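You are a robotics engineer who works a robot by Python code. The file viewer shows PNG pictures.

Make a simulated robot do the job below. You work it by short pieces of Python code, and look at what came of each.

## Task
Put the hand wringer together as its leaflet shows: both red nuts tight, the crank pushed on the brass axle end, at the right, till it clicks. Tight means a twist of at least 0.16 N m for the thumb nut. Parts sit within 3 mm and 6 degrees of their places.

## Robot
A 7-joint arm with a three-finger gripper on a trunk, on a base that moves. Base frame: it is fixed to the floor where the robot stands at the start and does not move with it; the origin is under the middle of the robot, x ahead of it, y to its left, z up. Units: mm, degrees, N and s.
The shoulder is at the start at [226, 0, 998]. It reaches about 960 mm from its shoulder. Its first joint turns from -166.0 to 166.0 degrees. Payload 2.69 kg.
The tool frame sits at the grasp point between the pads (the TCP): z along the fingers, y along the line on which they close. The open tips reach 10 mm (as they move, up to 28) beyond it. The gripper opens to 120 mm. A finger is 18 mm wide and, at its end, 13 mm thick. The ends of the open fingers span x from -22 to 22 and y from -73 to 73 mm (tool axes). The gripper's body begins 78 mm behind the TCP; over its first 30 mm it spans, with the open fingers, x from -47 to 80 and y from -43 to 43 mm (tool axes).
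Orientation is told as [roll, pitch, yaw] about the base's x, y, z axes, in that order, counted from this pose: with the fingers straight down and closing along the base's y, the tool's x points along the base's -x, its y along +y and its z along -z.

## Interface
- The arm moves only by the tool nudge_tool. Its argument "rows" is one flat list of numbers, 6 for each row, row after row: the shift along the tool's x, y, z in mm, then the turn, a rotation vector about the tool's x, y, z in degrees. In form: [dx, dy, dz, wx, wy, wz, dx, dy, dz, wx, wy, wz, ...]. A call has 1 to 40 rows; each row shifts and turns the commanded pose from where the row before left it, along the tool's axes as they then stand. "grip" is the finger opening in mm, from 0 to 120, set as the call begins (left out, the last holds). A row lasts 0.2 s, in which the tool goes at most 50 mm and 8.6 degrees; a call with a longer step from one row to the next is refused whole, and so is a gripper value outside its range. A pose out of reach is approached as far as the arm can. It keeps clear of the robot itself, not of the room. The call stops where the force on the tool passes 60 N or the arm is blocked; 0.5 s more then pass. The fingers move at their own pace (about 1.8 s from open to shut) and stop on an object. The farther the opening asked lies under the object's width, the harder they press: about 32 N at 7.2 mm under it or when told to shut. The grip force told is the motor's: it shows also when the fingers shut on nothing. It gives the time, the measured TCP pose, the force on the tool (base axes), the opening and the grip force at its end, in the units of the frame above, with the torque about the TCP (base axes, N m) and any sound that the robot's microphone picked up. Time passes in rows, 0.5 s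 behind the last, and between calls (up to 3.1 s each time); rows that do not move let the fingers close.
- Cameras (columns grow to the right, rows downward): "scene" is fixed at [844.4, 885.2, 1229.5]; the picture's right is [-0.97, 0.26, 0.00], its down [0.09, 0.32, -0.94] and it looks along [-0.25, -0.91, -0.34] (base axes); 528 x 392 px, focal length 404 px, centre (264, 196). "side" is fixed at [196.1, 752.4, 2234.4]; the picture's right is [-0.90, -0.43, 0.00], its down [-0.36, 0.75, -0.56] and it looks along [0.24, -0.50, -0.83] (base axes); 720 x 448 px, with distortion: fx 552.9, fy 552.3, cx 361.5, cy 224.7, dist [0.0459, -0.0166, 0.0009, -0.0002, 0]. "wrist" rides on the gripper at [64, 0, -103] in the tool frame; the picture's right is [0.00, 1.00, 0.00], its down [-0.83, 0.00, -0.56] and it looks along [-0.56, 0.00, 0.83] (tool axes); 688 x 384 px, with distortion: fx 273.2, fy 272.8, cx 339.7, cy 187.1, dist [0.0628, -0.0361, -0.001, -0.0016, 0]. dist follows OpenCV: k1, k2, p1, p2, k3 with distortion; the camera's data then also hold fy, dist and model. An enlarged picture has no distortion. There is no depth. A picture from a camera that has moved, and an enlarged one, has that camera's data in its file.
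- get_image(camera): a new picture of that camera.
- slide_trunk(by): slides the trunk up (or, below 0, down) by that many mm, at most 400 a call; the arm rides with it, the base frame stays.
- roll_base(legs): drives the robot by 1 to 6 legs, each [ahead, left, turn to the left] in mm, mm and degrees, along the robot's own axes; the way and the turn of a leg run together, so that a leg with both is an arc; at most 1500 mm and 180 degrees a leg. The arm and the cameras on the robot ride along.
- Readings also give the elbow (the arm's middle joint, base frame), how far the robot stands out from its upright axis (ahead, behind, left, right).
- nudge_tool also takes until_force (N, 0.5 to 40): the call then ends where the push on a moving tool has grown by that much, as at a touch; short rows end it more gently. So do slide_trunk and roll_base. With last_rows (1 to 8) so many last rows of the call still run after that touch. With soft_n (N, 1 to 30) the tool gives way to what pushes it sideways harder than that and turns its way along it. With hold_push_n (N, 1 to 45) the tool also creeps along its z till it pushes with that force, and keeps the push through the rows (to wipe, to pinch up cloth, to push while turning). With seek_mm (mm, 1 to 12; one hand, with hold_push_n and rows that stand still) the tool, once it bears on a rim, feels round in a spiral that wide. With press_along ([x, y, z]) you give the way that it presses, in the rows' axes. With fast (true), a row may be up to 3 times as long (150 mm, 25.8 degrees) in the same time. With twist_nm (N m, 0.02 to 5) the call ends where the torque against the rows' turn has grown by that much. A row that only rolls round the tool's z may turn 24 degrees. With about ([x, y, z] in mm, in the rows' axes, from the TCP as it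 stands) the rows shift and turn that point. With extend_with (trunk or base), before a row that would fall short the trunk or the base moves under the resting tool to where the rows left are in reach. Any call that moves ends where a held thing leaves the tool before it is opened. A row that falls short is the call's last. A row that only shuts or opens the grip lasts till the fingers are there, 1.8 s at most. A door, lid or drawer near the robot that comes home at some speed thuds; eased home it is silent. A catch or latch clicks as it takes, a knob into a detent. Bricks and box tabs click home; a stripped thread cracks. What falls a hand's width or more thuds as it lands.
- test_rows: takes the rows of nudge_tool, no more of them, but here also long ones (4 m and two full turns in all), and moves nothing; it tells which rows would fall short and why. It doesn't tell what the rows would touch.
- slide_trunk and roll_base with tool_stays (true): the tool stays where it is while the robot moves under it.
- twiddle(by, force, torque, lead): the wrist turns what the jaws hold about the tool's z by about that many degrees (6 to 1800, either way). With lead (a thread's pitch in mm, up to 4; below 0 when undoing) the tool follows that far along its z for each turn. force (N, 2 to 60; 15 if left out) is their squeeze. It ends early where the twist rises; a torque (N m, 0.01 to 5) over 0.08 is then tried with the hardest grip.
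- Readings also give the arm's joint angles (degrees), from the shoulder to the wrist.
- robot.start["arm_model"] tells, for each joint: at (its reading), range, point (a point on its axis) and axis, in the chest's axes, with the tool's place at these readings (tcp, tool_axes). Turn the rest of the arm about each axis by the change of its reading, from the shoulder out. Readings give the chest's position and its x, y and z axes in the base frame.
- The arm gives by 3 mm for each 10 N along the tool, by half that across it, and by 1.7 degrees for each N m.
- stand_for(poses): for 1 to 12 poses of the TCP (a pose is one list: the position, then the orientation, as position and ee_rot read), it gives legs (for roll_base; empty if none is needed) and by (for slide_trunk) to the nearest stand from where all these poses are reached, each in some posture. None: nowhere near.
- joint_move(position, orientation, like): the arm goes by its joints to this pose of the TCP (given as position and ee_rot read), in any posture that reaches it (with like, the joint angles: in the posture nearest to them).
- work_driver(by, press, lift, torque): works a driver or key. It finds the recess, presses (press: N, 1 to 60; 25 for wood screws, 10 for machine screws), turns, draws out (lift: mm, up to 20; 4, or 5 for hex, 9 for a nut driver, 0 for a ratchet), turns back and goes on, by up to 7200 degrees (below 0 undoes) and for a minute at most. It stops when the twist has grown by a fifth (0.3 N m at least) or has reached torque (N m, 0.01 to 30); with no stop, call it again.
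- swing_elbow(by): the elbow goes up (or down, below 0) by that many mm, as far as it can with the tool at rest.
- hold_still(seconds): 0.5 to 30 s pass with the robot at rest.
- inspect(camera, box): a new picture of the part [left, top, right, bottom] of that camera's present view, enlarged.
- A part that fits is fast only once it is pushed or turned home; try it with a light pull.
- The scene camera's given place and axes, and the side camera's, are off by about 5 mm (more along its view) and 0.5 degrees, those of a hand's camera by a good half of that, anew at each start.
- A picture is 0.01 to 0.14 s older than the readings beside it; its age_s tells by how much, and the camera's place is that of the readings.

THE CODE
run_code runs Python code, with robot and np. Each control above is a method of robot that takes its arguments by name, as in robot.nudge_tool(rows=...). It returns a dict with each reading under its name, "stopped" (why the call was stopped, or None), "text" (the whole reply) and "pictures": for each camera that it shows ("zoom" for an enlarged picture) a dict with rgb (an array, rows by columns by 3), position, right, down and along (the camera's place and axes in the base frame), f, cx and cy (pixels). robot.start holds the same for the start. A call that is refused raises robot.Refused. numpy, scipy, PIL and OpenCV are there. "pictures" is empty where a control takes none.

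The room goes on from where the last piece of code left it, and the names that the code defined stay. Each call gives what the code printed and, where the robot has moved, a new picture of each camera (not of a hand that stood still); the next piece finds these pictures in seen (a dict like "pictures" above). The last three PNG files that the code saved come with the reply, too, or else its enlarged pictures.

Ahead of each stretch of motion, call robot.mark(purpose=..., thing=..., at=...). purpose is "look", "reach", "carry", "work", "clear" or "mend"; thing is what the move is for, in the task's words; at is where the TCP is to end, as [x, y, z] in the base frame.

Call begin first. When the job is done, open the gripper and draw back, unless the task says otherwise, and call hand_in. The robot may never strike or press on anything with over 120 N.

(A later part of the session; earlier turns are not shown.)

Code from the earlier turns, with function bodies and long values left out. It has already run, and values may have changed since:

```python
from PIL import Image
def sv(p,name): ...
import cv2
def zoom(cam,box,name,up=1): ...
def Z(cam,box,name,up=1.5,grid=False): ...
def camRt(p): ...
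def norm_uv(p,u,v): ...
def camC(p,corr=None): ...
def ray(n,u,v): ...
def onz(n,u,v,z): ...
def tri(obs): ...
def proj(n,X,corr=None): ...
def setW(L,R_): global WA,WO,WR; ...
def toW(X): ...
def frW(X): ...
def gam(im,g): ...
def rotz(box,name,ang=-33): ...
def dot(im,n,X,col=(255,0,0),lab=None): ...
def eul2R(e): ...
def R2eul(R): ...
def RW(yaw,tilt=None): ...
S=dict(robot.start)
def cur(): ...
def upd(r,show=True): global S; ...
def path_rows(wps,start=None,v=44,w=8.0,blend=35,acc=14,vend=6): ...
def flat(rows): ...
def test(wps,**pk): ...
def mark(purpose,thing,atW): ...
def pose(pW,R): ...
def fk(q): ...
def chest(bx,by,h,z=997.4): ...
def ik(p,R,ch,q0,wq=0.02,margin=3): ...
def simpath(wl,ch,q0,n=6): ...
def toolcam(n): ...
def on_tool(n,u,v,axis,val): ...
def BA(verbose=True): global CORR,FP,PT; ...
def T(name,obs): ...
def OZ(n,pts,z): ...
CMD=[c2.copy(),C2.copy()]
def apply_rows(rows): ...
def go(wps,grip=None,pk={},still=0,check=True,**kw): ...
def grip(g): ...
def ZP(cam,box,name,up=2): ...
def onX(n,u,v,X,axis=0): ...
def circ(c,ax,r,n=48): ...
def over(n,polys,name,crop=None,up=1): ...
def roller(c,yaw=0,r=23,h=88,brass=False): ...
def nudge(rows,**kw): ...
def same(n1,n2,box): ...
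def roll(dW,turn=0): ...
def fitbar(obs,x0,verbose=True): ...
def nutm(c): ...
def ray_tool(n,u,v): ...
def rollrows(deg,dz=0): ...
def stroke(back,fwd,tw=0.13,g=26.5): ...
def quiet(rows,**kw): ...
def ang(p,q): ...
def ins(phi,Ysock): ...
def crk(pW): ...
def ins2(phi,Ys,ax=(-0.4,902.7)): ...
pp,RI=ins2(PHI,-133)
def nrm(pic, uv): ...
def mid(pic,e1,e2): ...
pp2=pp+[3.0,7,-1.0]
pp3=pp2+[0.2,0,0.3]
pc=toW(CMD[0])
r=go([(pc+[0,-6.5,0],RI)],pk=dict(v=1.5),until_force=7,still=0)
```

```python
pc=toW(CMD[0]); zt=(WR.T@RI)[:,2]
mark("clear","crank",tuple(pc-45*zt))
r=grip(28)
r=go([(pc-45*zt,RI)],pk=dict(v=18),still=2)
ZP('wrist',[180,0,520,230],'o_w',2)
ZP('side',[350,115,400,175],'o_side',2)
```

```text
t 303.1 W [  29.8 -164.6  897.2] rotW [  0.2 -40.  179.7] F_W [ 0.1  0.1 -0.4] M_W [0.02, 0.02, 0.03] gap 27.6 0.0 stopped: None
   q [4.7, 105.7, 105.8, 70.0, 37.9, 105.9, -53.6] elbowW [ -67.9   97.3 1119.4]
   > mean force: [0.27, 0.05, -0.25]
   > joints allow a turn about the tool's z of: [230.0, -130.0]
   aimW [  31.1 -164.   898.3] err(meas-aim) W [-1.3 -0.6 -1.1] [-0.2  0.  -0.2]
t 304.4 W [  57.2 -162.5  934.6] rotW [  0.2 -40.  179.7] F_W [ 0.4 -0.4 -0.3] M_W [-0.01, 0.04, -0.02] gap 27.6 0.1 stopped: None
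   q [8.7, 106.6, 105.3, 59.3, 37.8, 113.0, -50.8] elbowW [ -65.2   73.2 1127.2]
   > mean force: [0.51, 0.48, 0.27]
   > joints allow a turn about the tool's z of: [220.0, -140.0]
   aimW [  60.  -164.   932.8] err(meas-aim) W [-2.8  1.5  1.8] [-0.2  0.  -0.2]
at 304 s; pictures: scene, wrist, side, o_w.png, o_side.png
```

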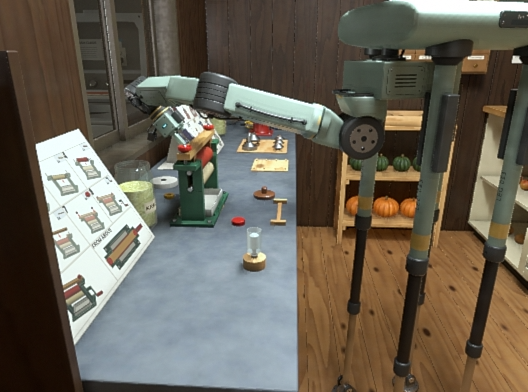

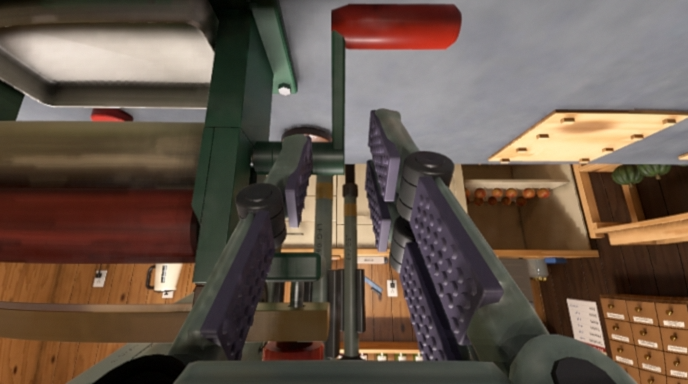

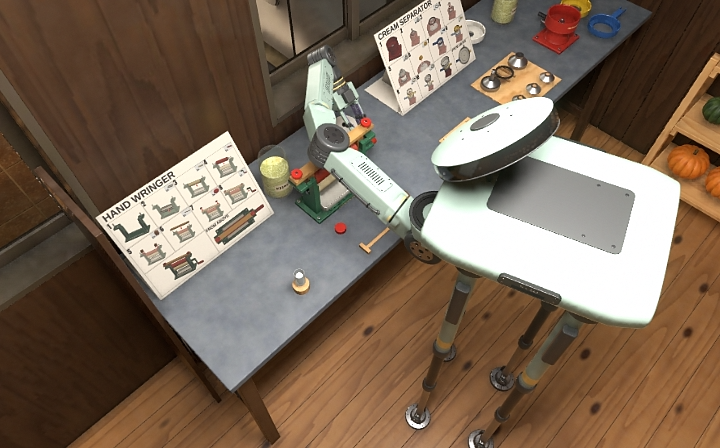

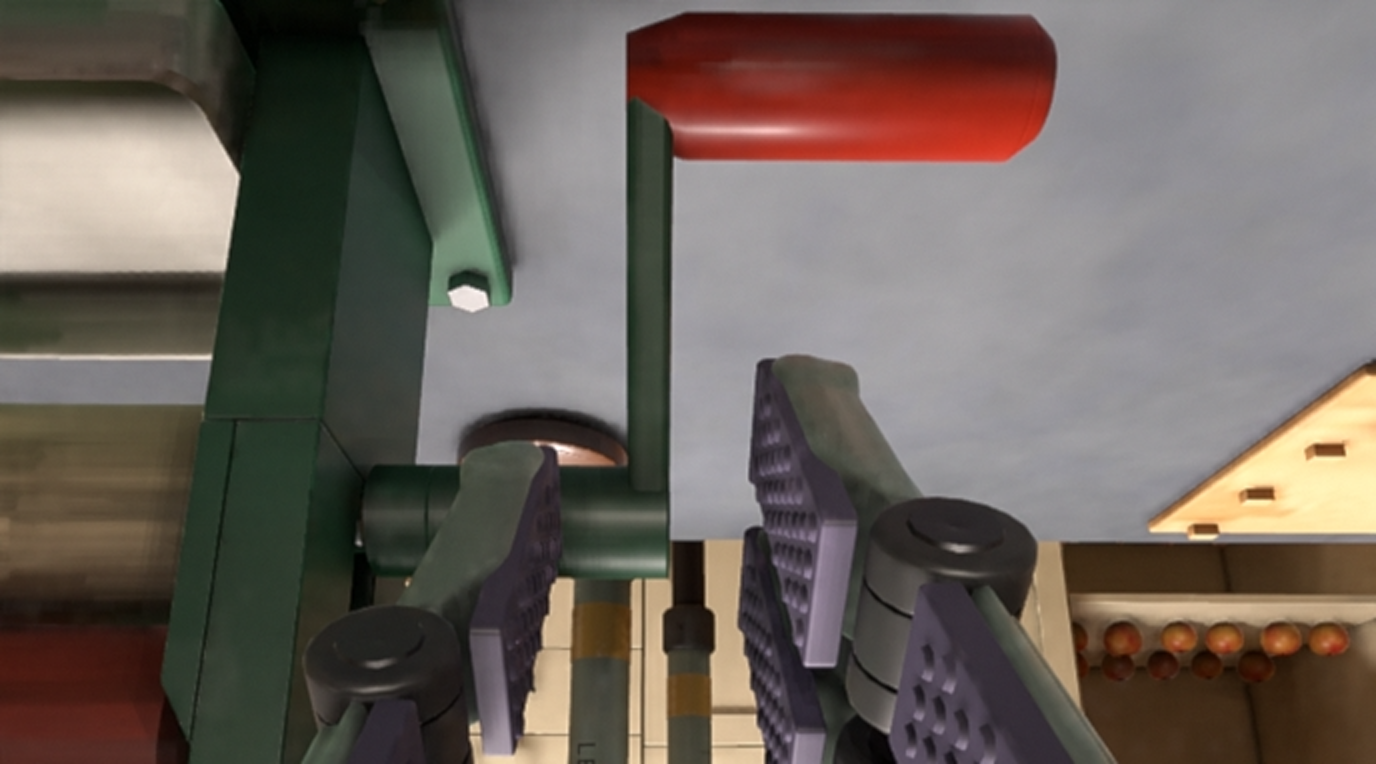

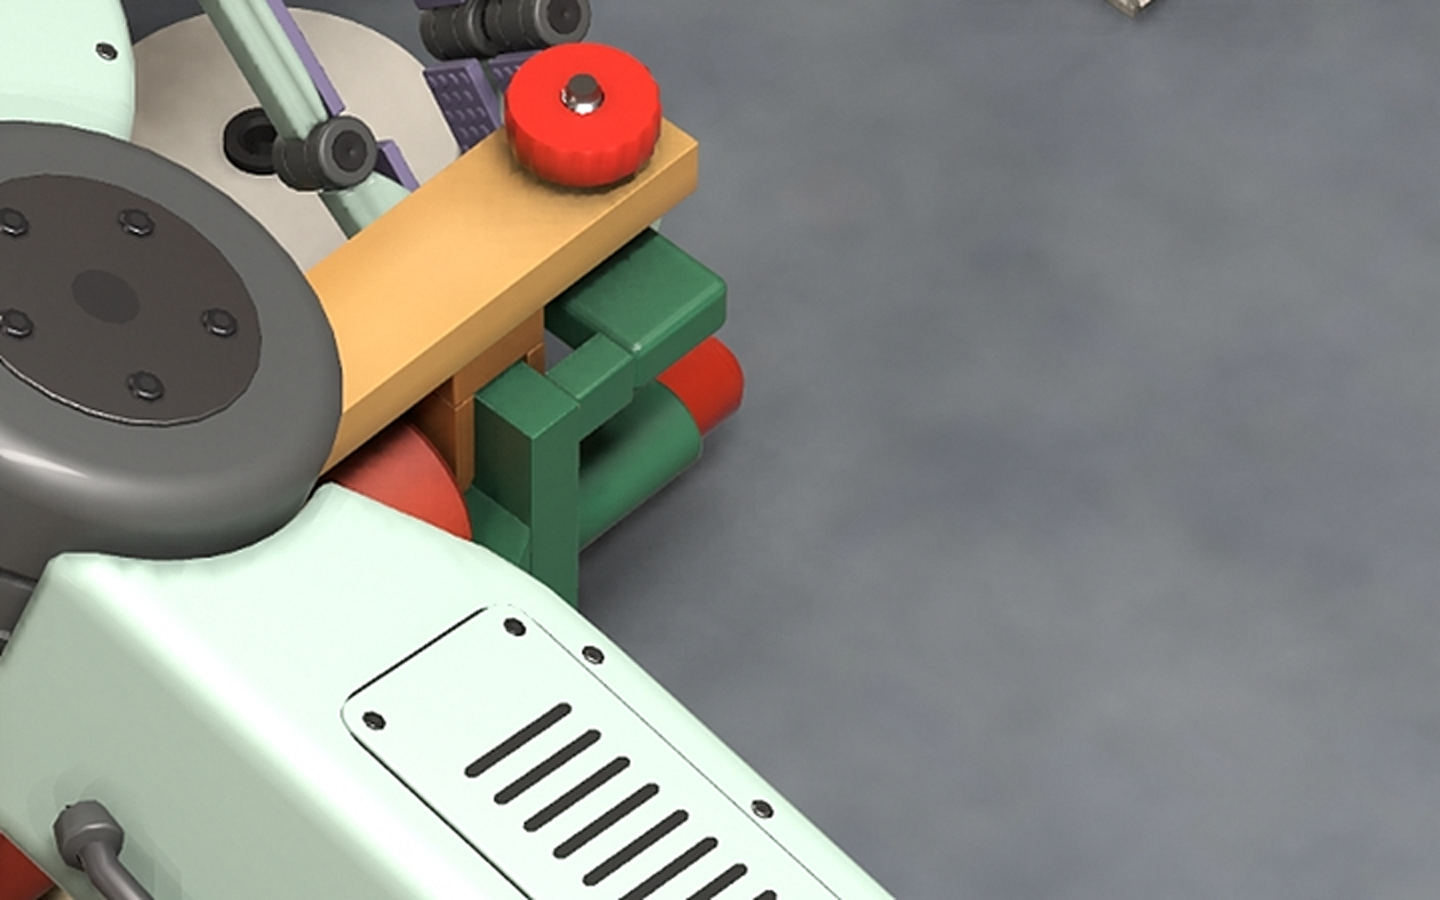

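```python
th,dh,wh=mid('o_w',(850,13),(850,161))
ts,ds,ws=mid('o_side',(690,353),(722,420))
A=np.array([dh,-ds]).T; k=np.linalg.solve(A,ts-th); hc=th+dh*k[0]
print('handle',hc,'dia',wh*k[0],'radius',np.linalg.norm(hc-[-0.4,902.7]),'angle below level',np.degrees(np.arctan2(902.7-hc[1],hc[0]+0.4)))
ZP('side',[160,245,205,285],'leaf9',2)
```

```text
handle [ 41.  837.9] dia 21.977510328010197 radius 76.94812525374323 angle below level 57.41248581366598
at 304 s; pictures: leaf9.png
```

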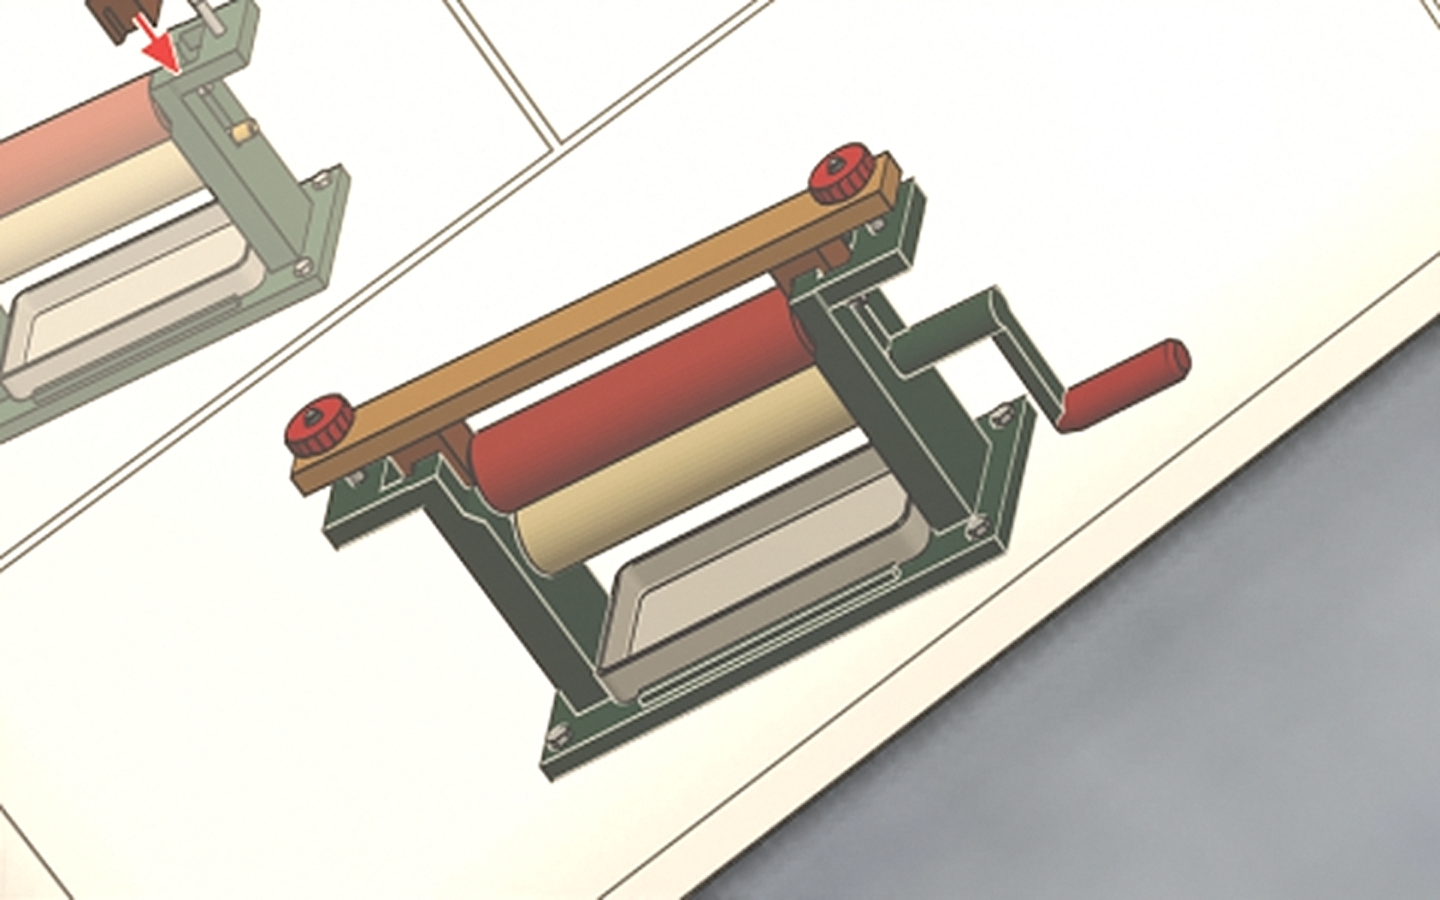

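```python
r=upd(robot.hold_still(seconds=3))
ZP('wrist',[180,0,520,230],'o_w2',2)
ZP('side',[350,115,400,175],'o_side2',2)
```

```text
t 307.4 W [  57.2 -162.4  934.4] rotW [  0.2 -40.  179.7] F_W [ 0.2 -0.2 -0.1] M_W [0.02, -0.03, 0.0] gap 27.6 0.0 stopped: None
   q [8.7, 106.6, 105.3, 59.3, 37.8, 113.0, -50.8] elbowW [ -65.2   73.2 1127.2]
   > mean force: [-0.05, 0.04, -0.1]
at 307 s; pictures: scene, wrist, side, o_w2.png, o_side2.png
```

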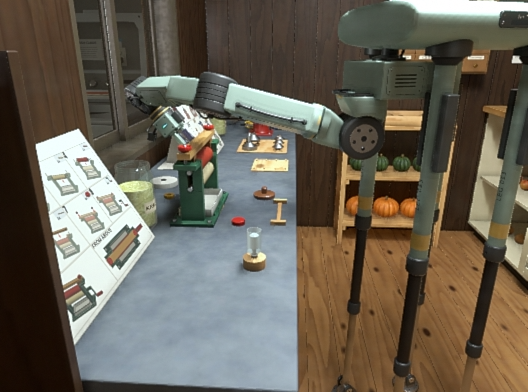

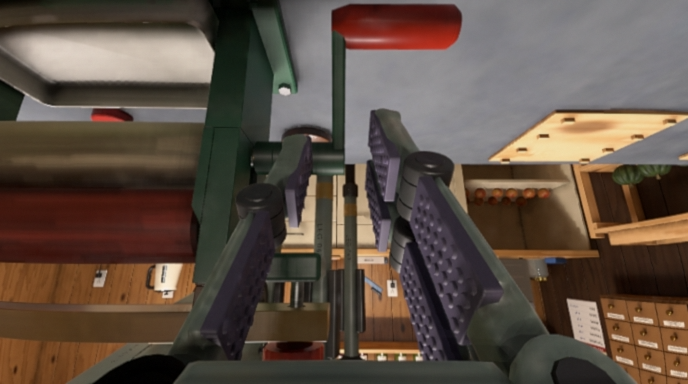

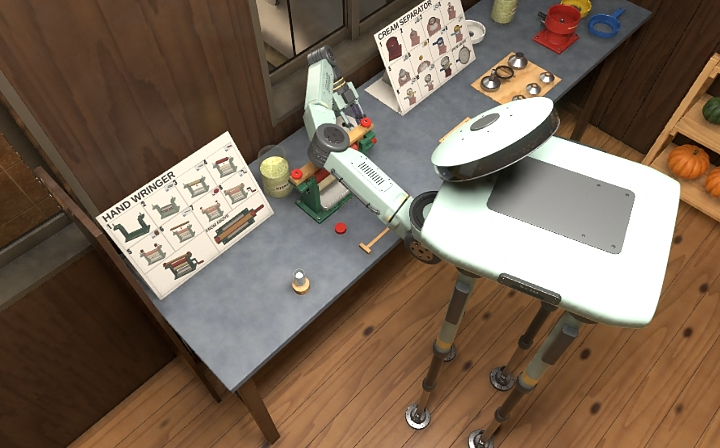

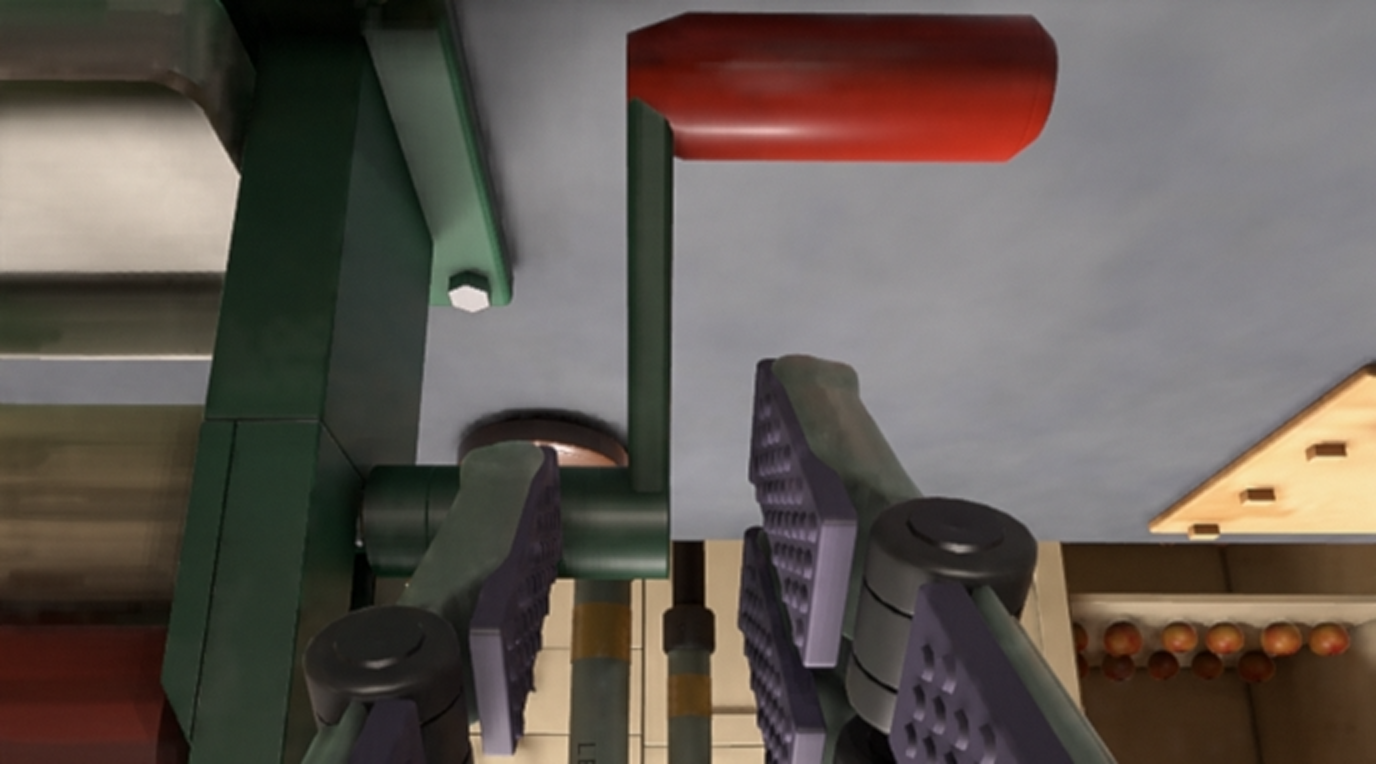

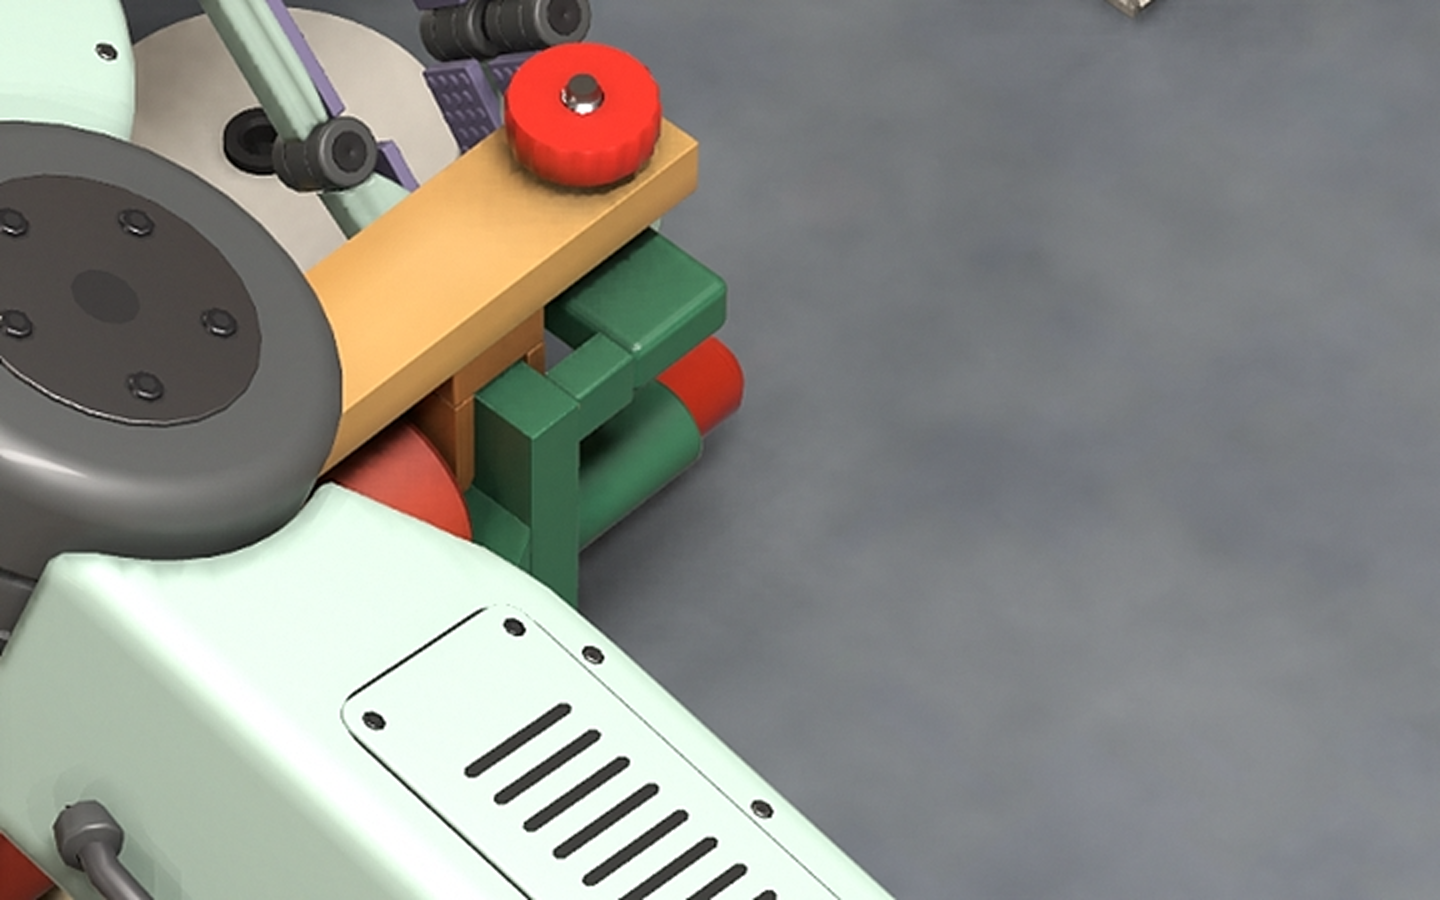

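```python
RP=RW(180,[0,15,0]); xh=(WR.T@RP)[:,0]; zh=(WR.T@RP)[:,2]
def push(angle,off=0):
    h=np.array([-0.4+77*np.cos(np.radians(angle)),-204,902.7-77*np.sin(np.radians(angle))])
    return h+(33+off)*xh-21.5*zh+[3,0,0]
wl=[('over',np.array([92,-204,905.]),RW(180,[0,22,0])),('start',push(57.4,8),RP),('70',push(70),RP),('80',push(80),RP),('90',push(90),RP),('up',np.array([60,-235,930.]),RP)]
for w in wl: print(w[0],w[1])
ch=chest(*S['robot x, y, heading']); ch=(ch[0],np.array([ch[1][0],ch[1][1],S['chest position'][2]]))
simpath(wl,ch,S['joint angles'])
ZP('scene',[165,65,285,170],'el_sc',2)
```

```text
over [  92. -204.  905.]
start [  89.3 -204.   848. ]
70 [  66.4 -204.   842.6]
80 [  53.4 -204.   839.1]
90 [  40.  -204.   837.9]
up [  60. -235.  930.]
over [ 10.9 109.5 106.5  64.4  47.9  98.  -52.4] err 0.0 elbow [ -66.3   59.9 1143.6] minz 1130
start [  7.7 108.7 108.7  75.   53.9  86.1 -56.1] err 0.0 elbow [ -65.8   79.4 1137.3] minz 1137
70 [  5.8 109.6 108.3  81.   53.8  83.5 -59.2] err 0.0 elbow [ -69.    90.9 1143.2] minz 1138
80 [  4.8 110.1 108.2  84.3  53.9  82.1 -61. ] err 0.0 elbow [ -70.7   96.4 1146. ] minz 1144
90 [  3.8 110.7 107.9  87.4  53.8  80.8 -62.7] err 0.0 elbow [ -72.9  101.7 1149.9] minz 1147
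up [  9.5 115.2 103.9  75.4  48.9  91.4 -60.7] err 0.0 elbow [ -79.8   65.2 1178.3] minz 1155
at 307 s; pictures: el_sc.png
```

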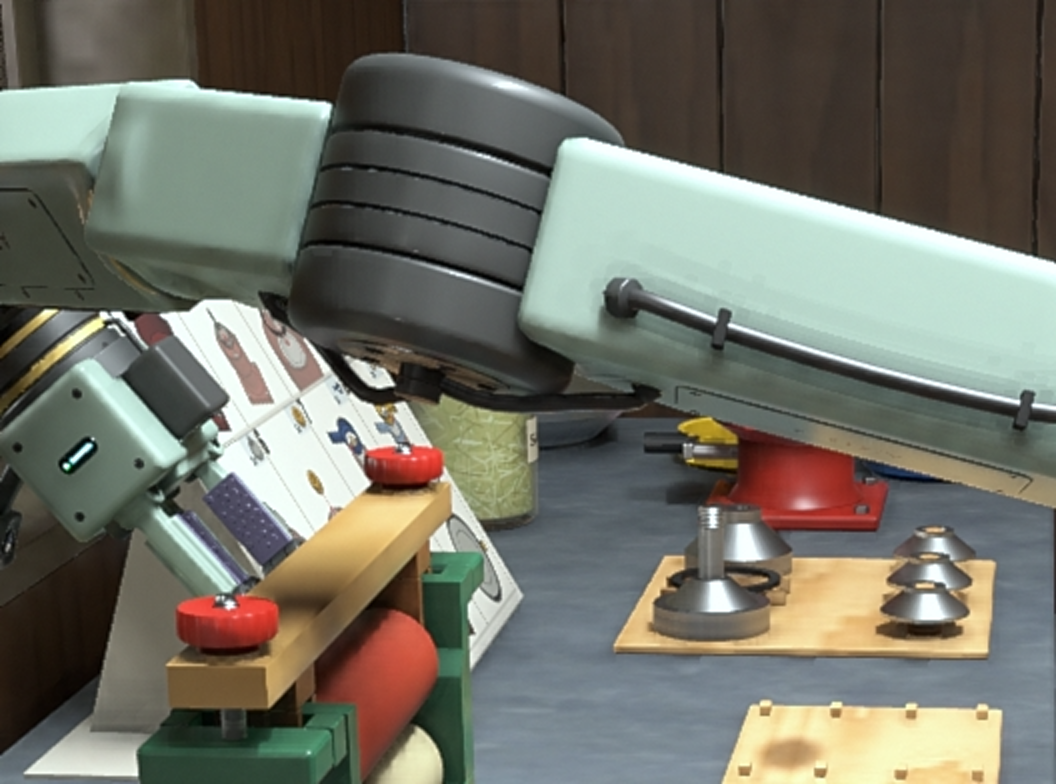

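```python
mark("reach","crank",tuple(wl[1][1]))
r=go([(wl[0][1],wl[0][2]),(wl[1][1],RP)],grip=8,pk=dict(v=20,w=5,blend=30))
el=toW(np.array(S['elbow'])); print(el)
if r and not r['stopped'] and el[2]>1100:
    mark("work","crank",tuple(push(90)))
    r=go([(push(57.4),RP),(push(70),RP),(push(80),RP),(push(89),RP)],pk=dict(v=5,blend=5),until_force=5)
ZP('wrist',[180,0,560,260],'p_w',2)
ZP('side',[350,115,400,175],'p_side',2)
```

```text
t 309.4 W [  87.4 -203.6  846.8] rotW [  0.  -15.  179.7] F_W [-0.  -1.2  0.9] M_W [0.0, -0.03, -0.01] gap 7.0 0.0 stopped: None
   q [7.6, 108.2, 108.3, 74.7, 54.5, 86.4, -55.8] elbowW [ -67.9   78.5 1132.2]
   > joints allow a turn about the tool's z of: [230.0, -130.0]
   aimW [  89.3 -204.   848. ] err(meas-aim) W [-1.8  0.4 -1.2] [ 0.  -0.  -0.3]
[ -67.9   78.5 1132.2]
t 312.0 W [  39.9 -203.8  838.8] rotW [  0.  -14.9 179.7] F_W [ 0.7 -0.1  0. ] M_W [-0.01, -0.06, 0.0] gap 7.5 0.7 stopped: None
   q [3.5, 110.2, 107.3, 87.0, 54.5, 81.5, -62.3] elbowW [ -71.5  102.2 1147.2]
   > joints allow a turn about the tool's z of: [240.0, -120.0]
   aimW [  41.4 -204.   837.9] err(meas-aim) W [-1.5  0.2  0.9] [-0.  -0.1 -0.3]
at 312 s; pictures: scene, wrist, side, p_w.png, p_side.png
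```

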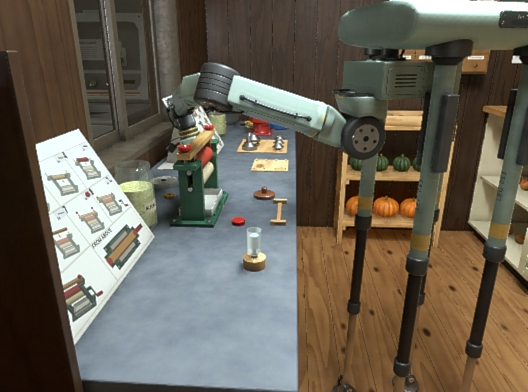

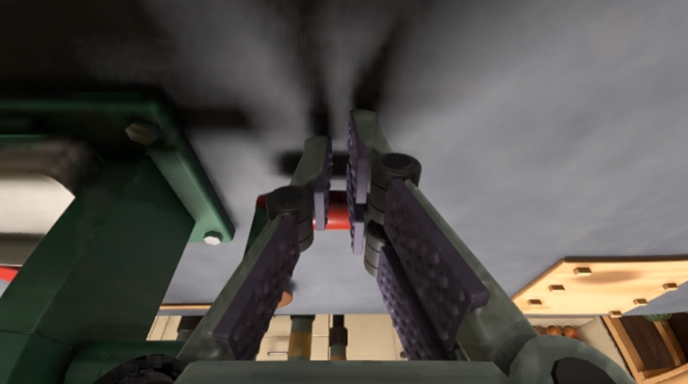

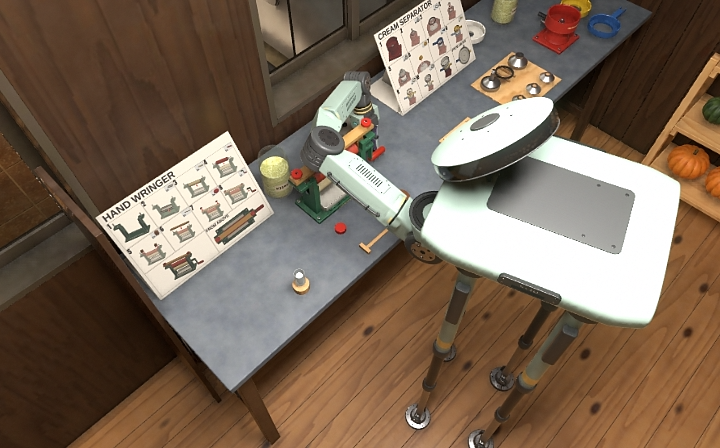

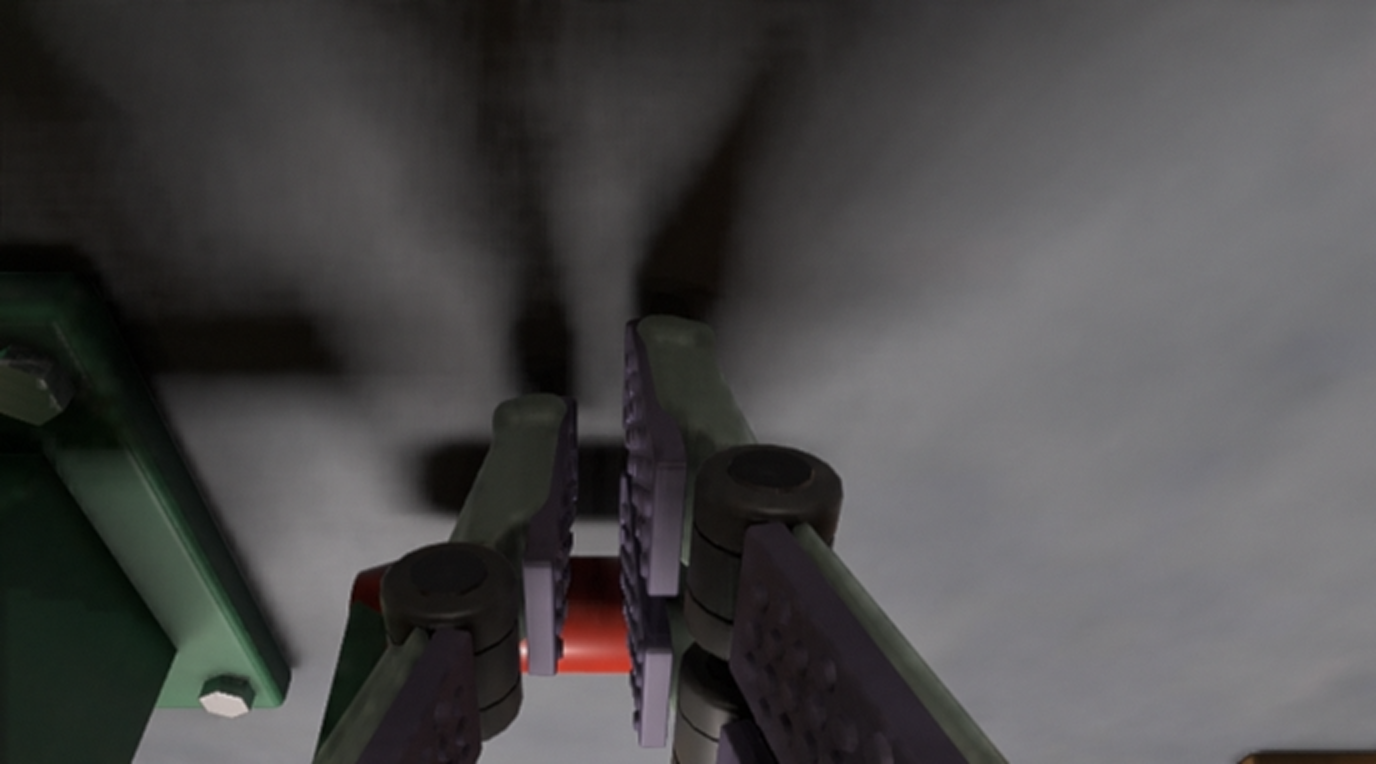

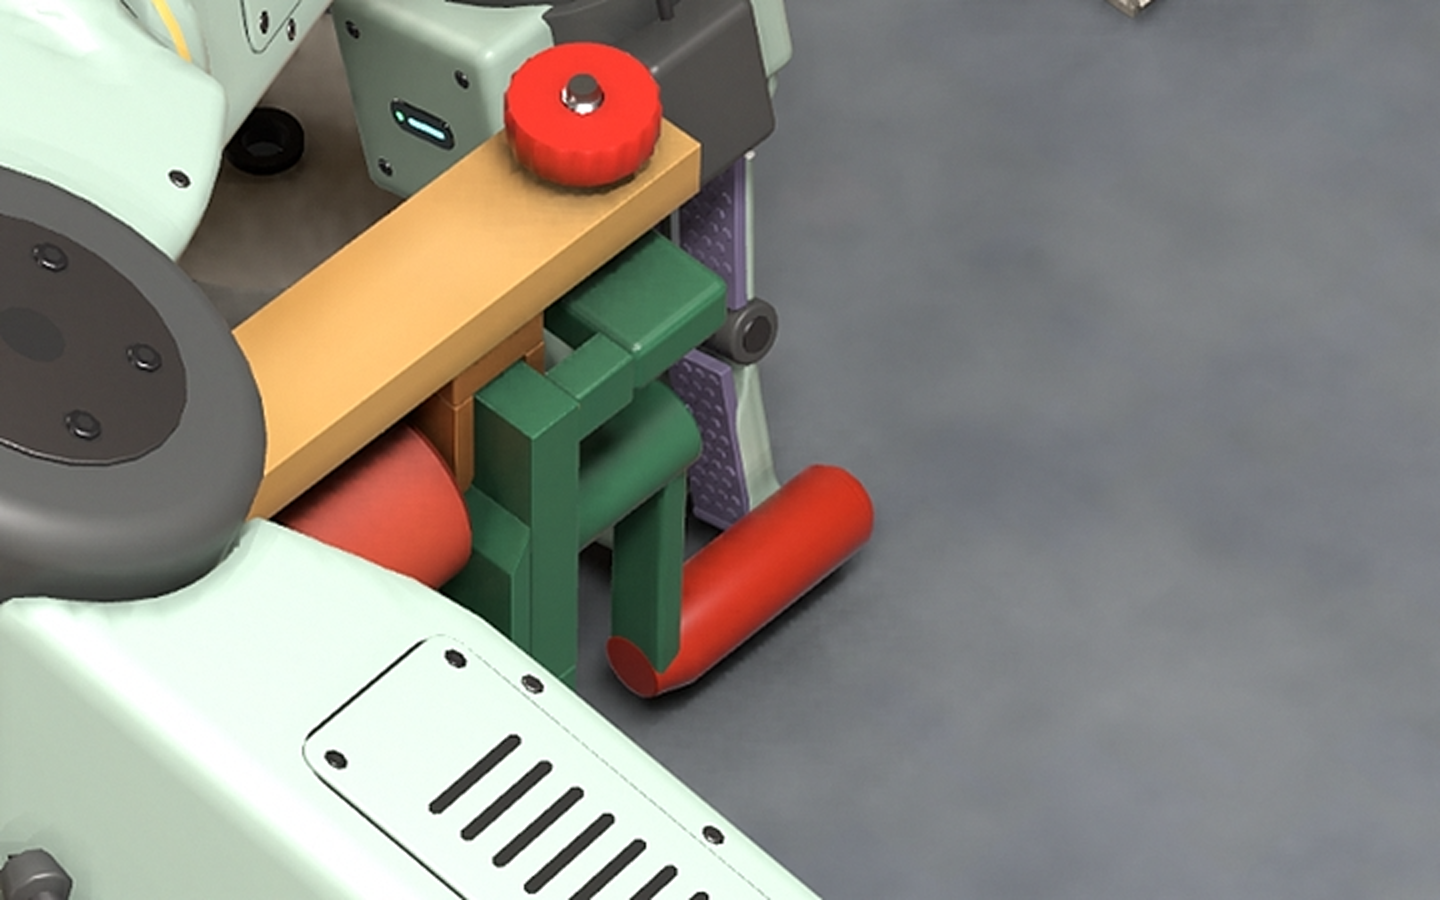

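```python
print(OZ('p_side',[(633,665)],825.7))
ts,ds,ws=mid('p_side',(760,502),(790,601)); hc=ts+ds*(825.7-ts[1])/ds[1]; print('handle',hc,'dia',ws*abs((825.7-ts[1])/ds[1]))
th,dh,wh=mid('p_w',(595,557),(595,672)); print('wrist',th+dh*(825.7-th[1])/dh[1])
print('angle from hanging',np.degrees(np.arctan2(hc[0]+0.4,77)))
```

```text
[[2.9, -161.7]]
[[   2.9 -161.7  825.7]]
handle [  3.3 825.7] dia 21.538971613630153
wrist [  0.  825.7]
angle from hanging 2.7517072691745414
at 312 s; pictures: none, as the robot has not moved
```

```python
pc=toW(CMD[0])
end=np.array([-170,-290,1070.])
mark("clear","crank",tuple(end))
r=go([(pc+[16,-6,10],RP),(np.array([65,-255,940.]),RP),(np.array([10,-285,1050.]),RW(180,[0,6,0])),(end,RW(180))],grip=80,pk=dict(v=35,w=5,blend=40))
ZP('side',[290,110,395,225],'f_side',2)
ZP('scene',[165,115,240,232],'f_sc',2)
ZP('scene',[168,135,205,165],'f_nut',1)
```

```text
t 315.5 W [-170.9 -290.  1069.3] rotW [  0.2   0.1 179.9] F_W [0.  0.2 0.6] M_W [0.0, 0.02, 0.03] gap 80.2 0.0 stopped: None
   q [11.7, 117.2, 67.3, 105.4, 57.1, 102.0, -107.0] elbowW [ -96.7   50.5 1213. ]
   > joints allow a turn about the tool's z of: [280.0, -70.0]
   aimW [-170. -290. 1070.] err(meas-aim) W [-0.9  0.  -0.7] [-0.2 -0.1 -0.1]
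at 315 s; pictures: scene, wrist, side, f_side.png, f_sc.png, f_nut.png
```

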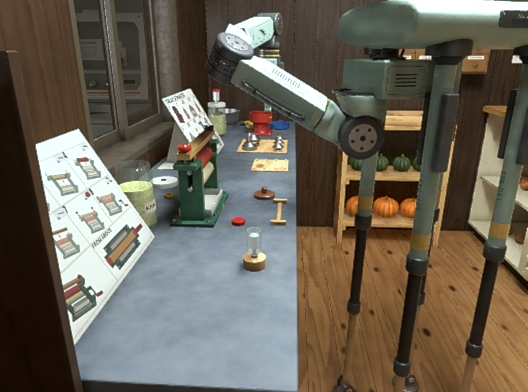

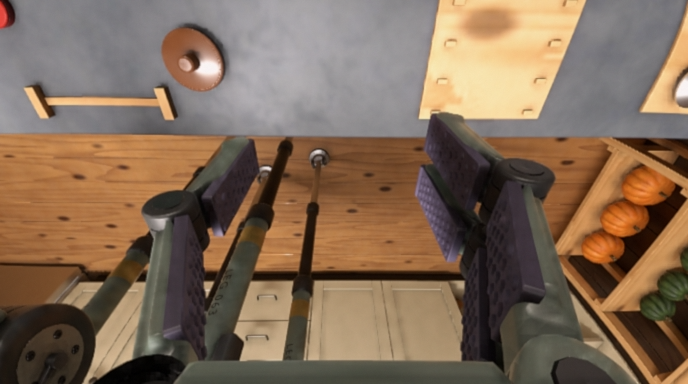

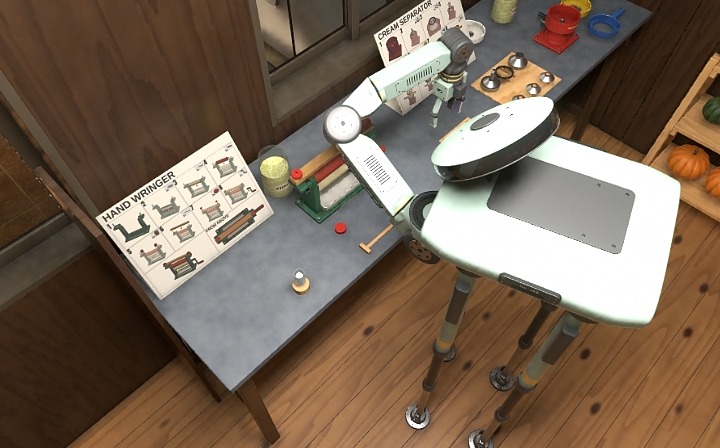

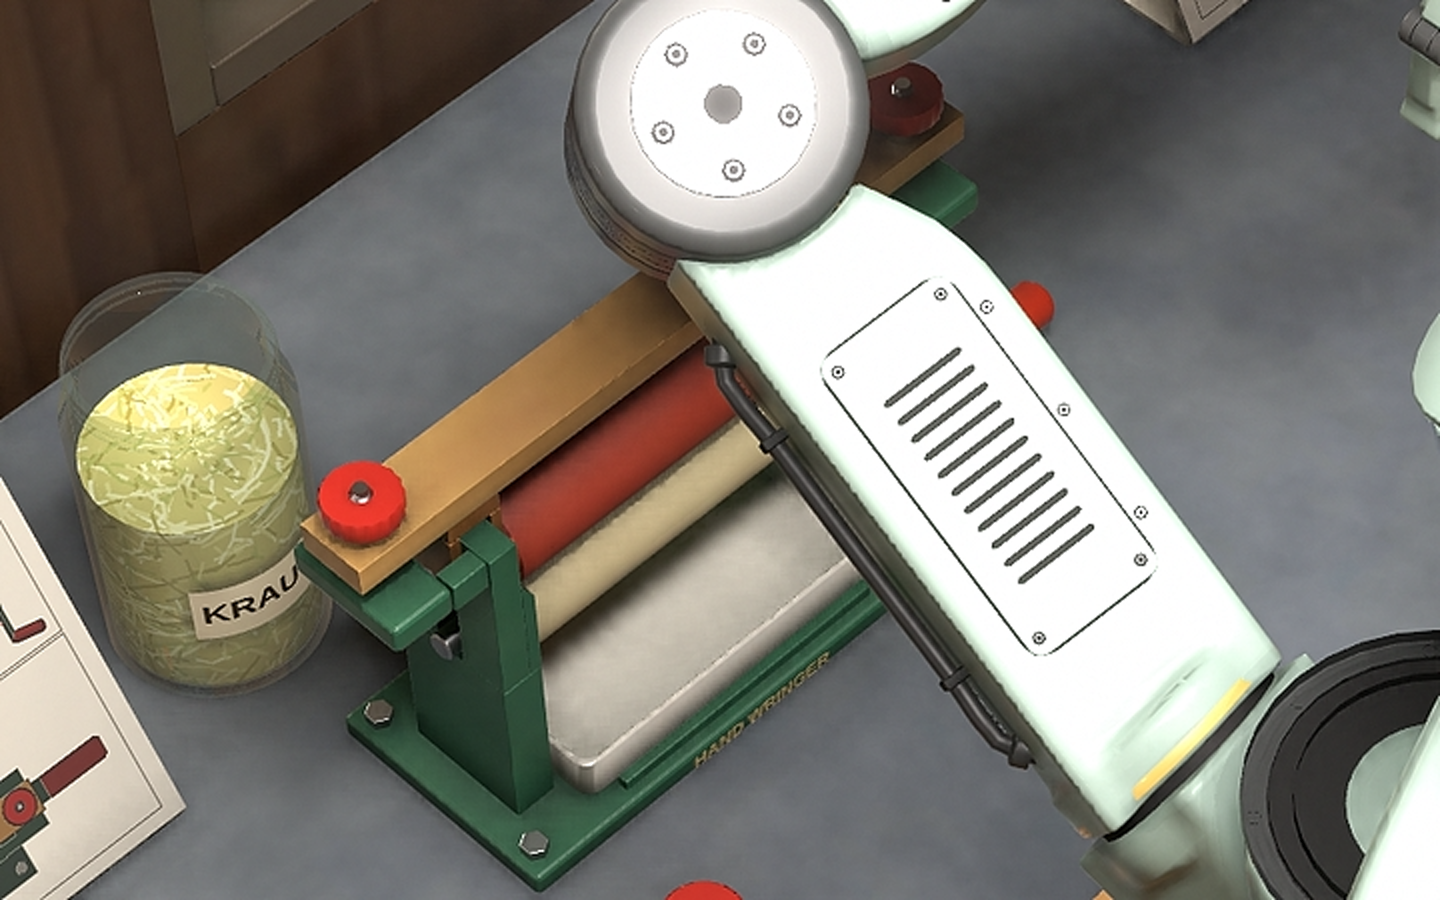

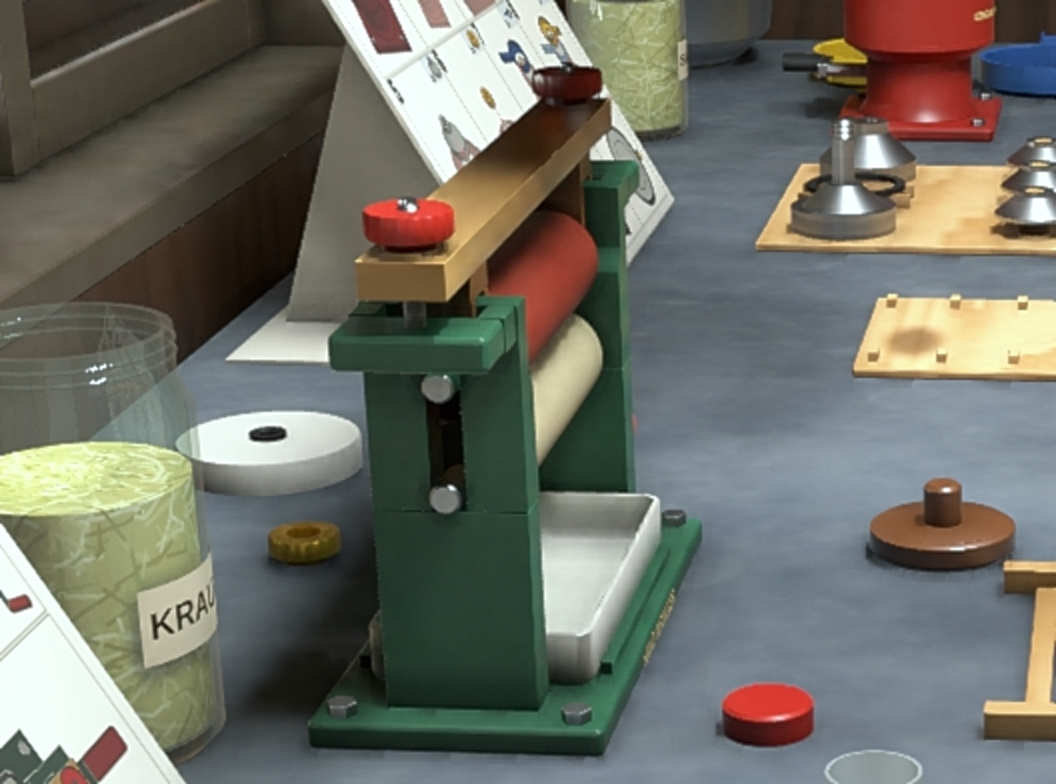

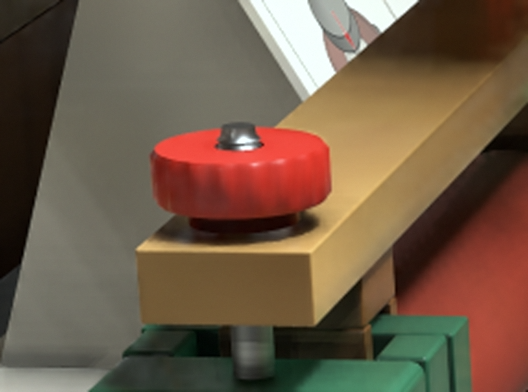

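```python
ZP('side',[285,162,312,187],'f_ln',1)
print('left nut top',onX('f_nut',241,146,140.1,1))
print('crank handle end now',proj('f_side',frW(np.array([[3.3,-222,825.7]]))))
a=robot.start['pictures']['side']['rgb']; b=robot.get_image(camera='side')['pictures']['side']['rgb']
c=robot.start['pictures']['scene']['rgb']; d=robot.get_image(camera='scene')['pictures']['scene']['rgb']
Image.fromarray(np.vstack([cv2.resize(x[0:345,90:640],None,fx=2,fy=2,interpolation=cv2.INTER_CUBIC) for x in (a,b)])).save('cmp_side.png')
Image.fromarray(np.hstack([cv2.resize(x[80:340,90:310],None,fx=3,fy=3,interpolation=cv2.INTER_CUBIC) for x in (c,d)])).save('cmp_sc.png')
```

```text
left nut top [  -0.4  140.1 1020.3]
crank handle end now [[1025.3  309. ]]
at 315 s; pictures: f_ln.png, cmp_side.png, cmp_sc.png
```

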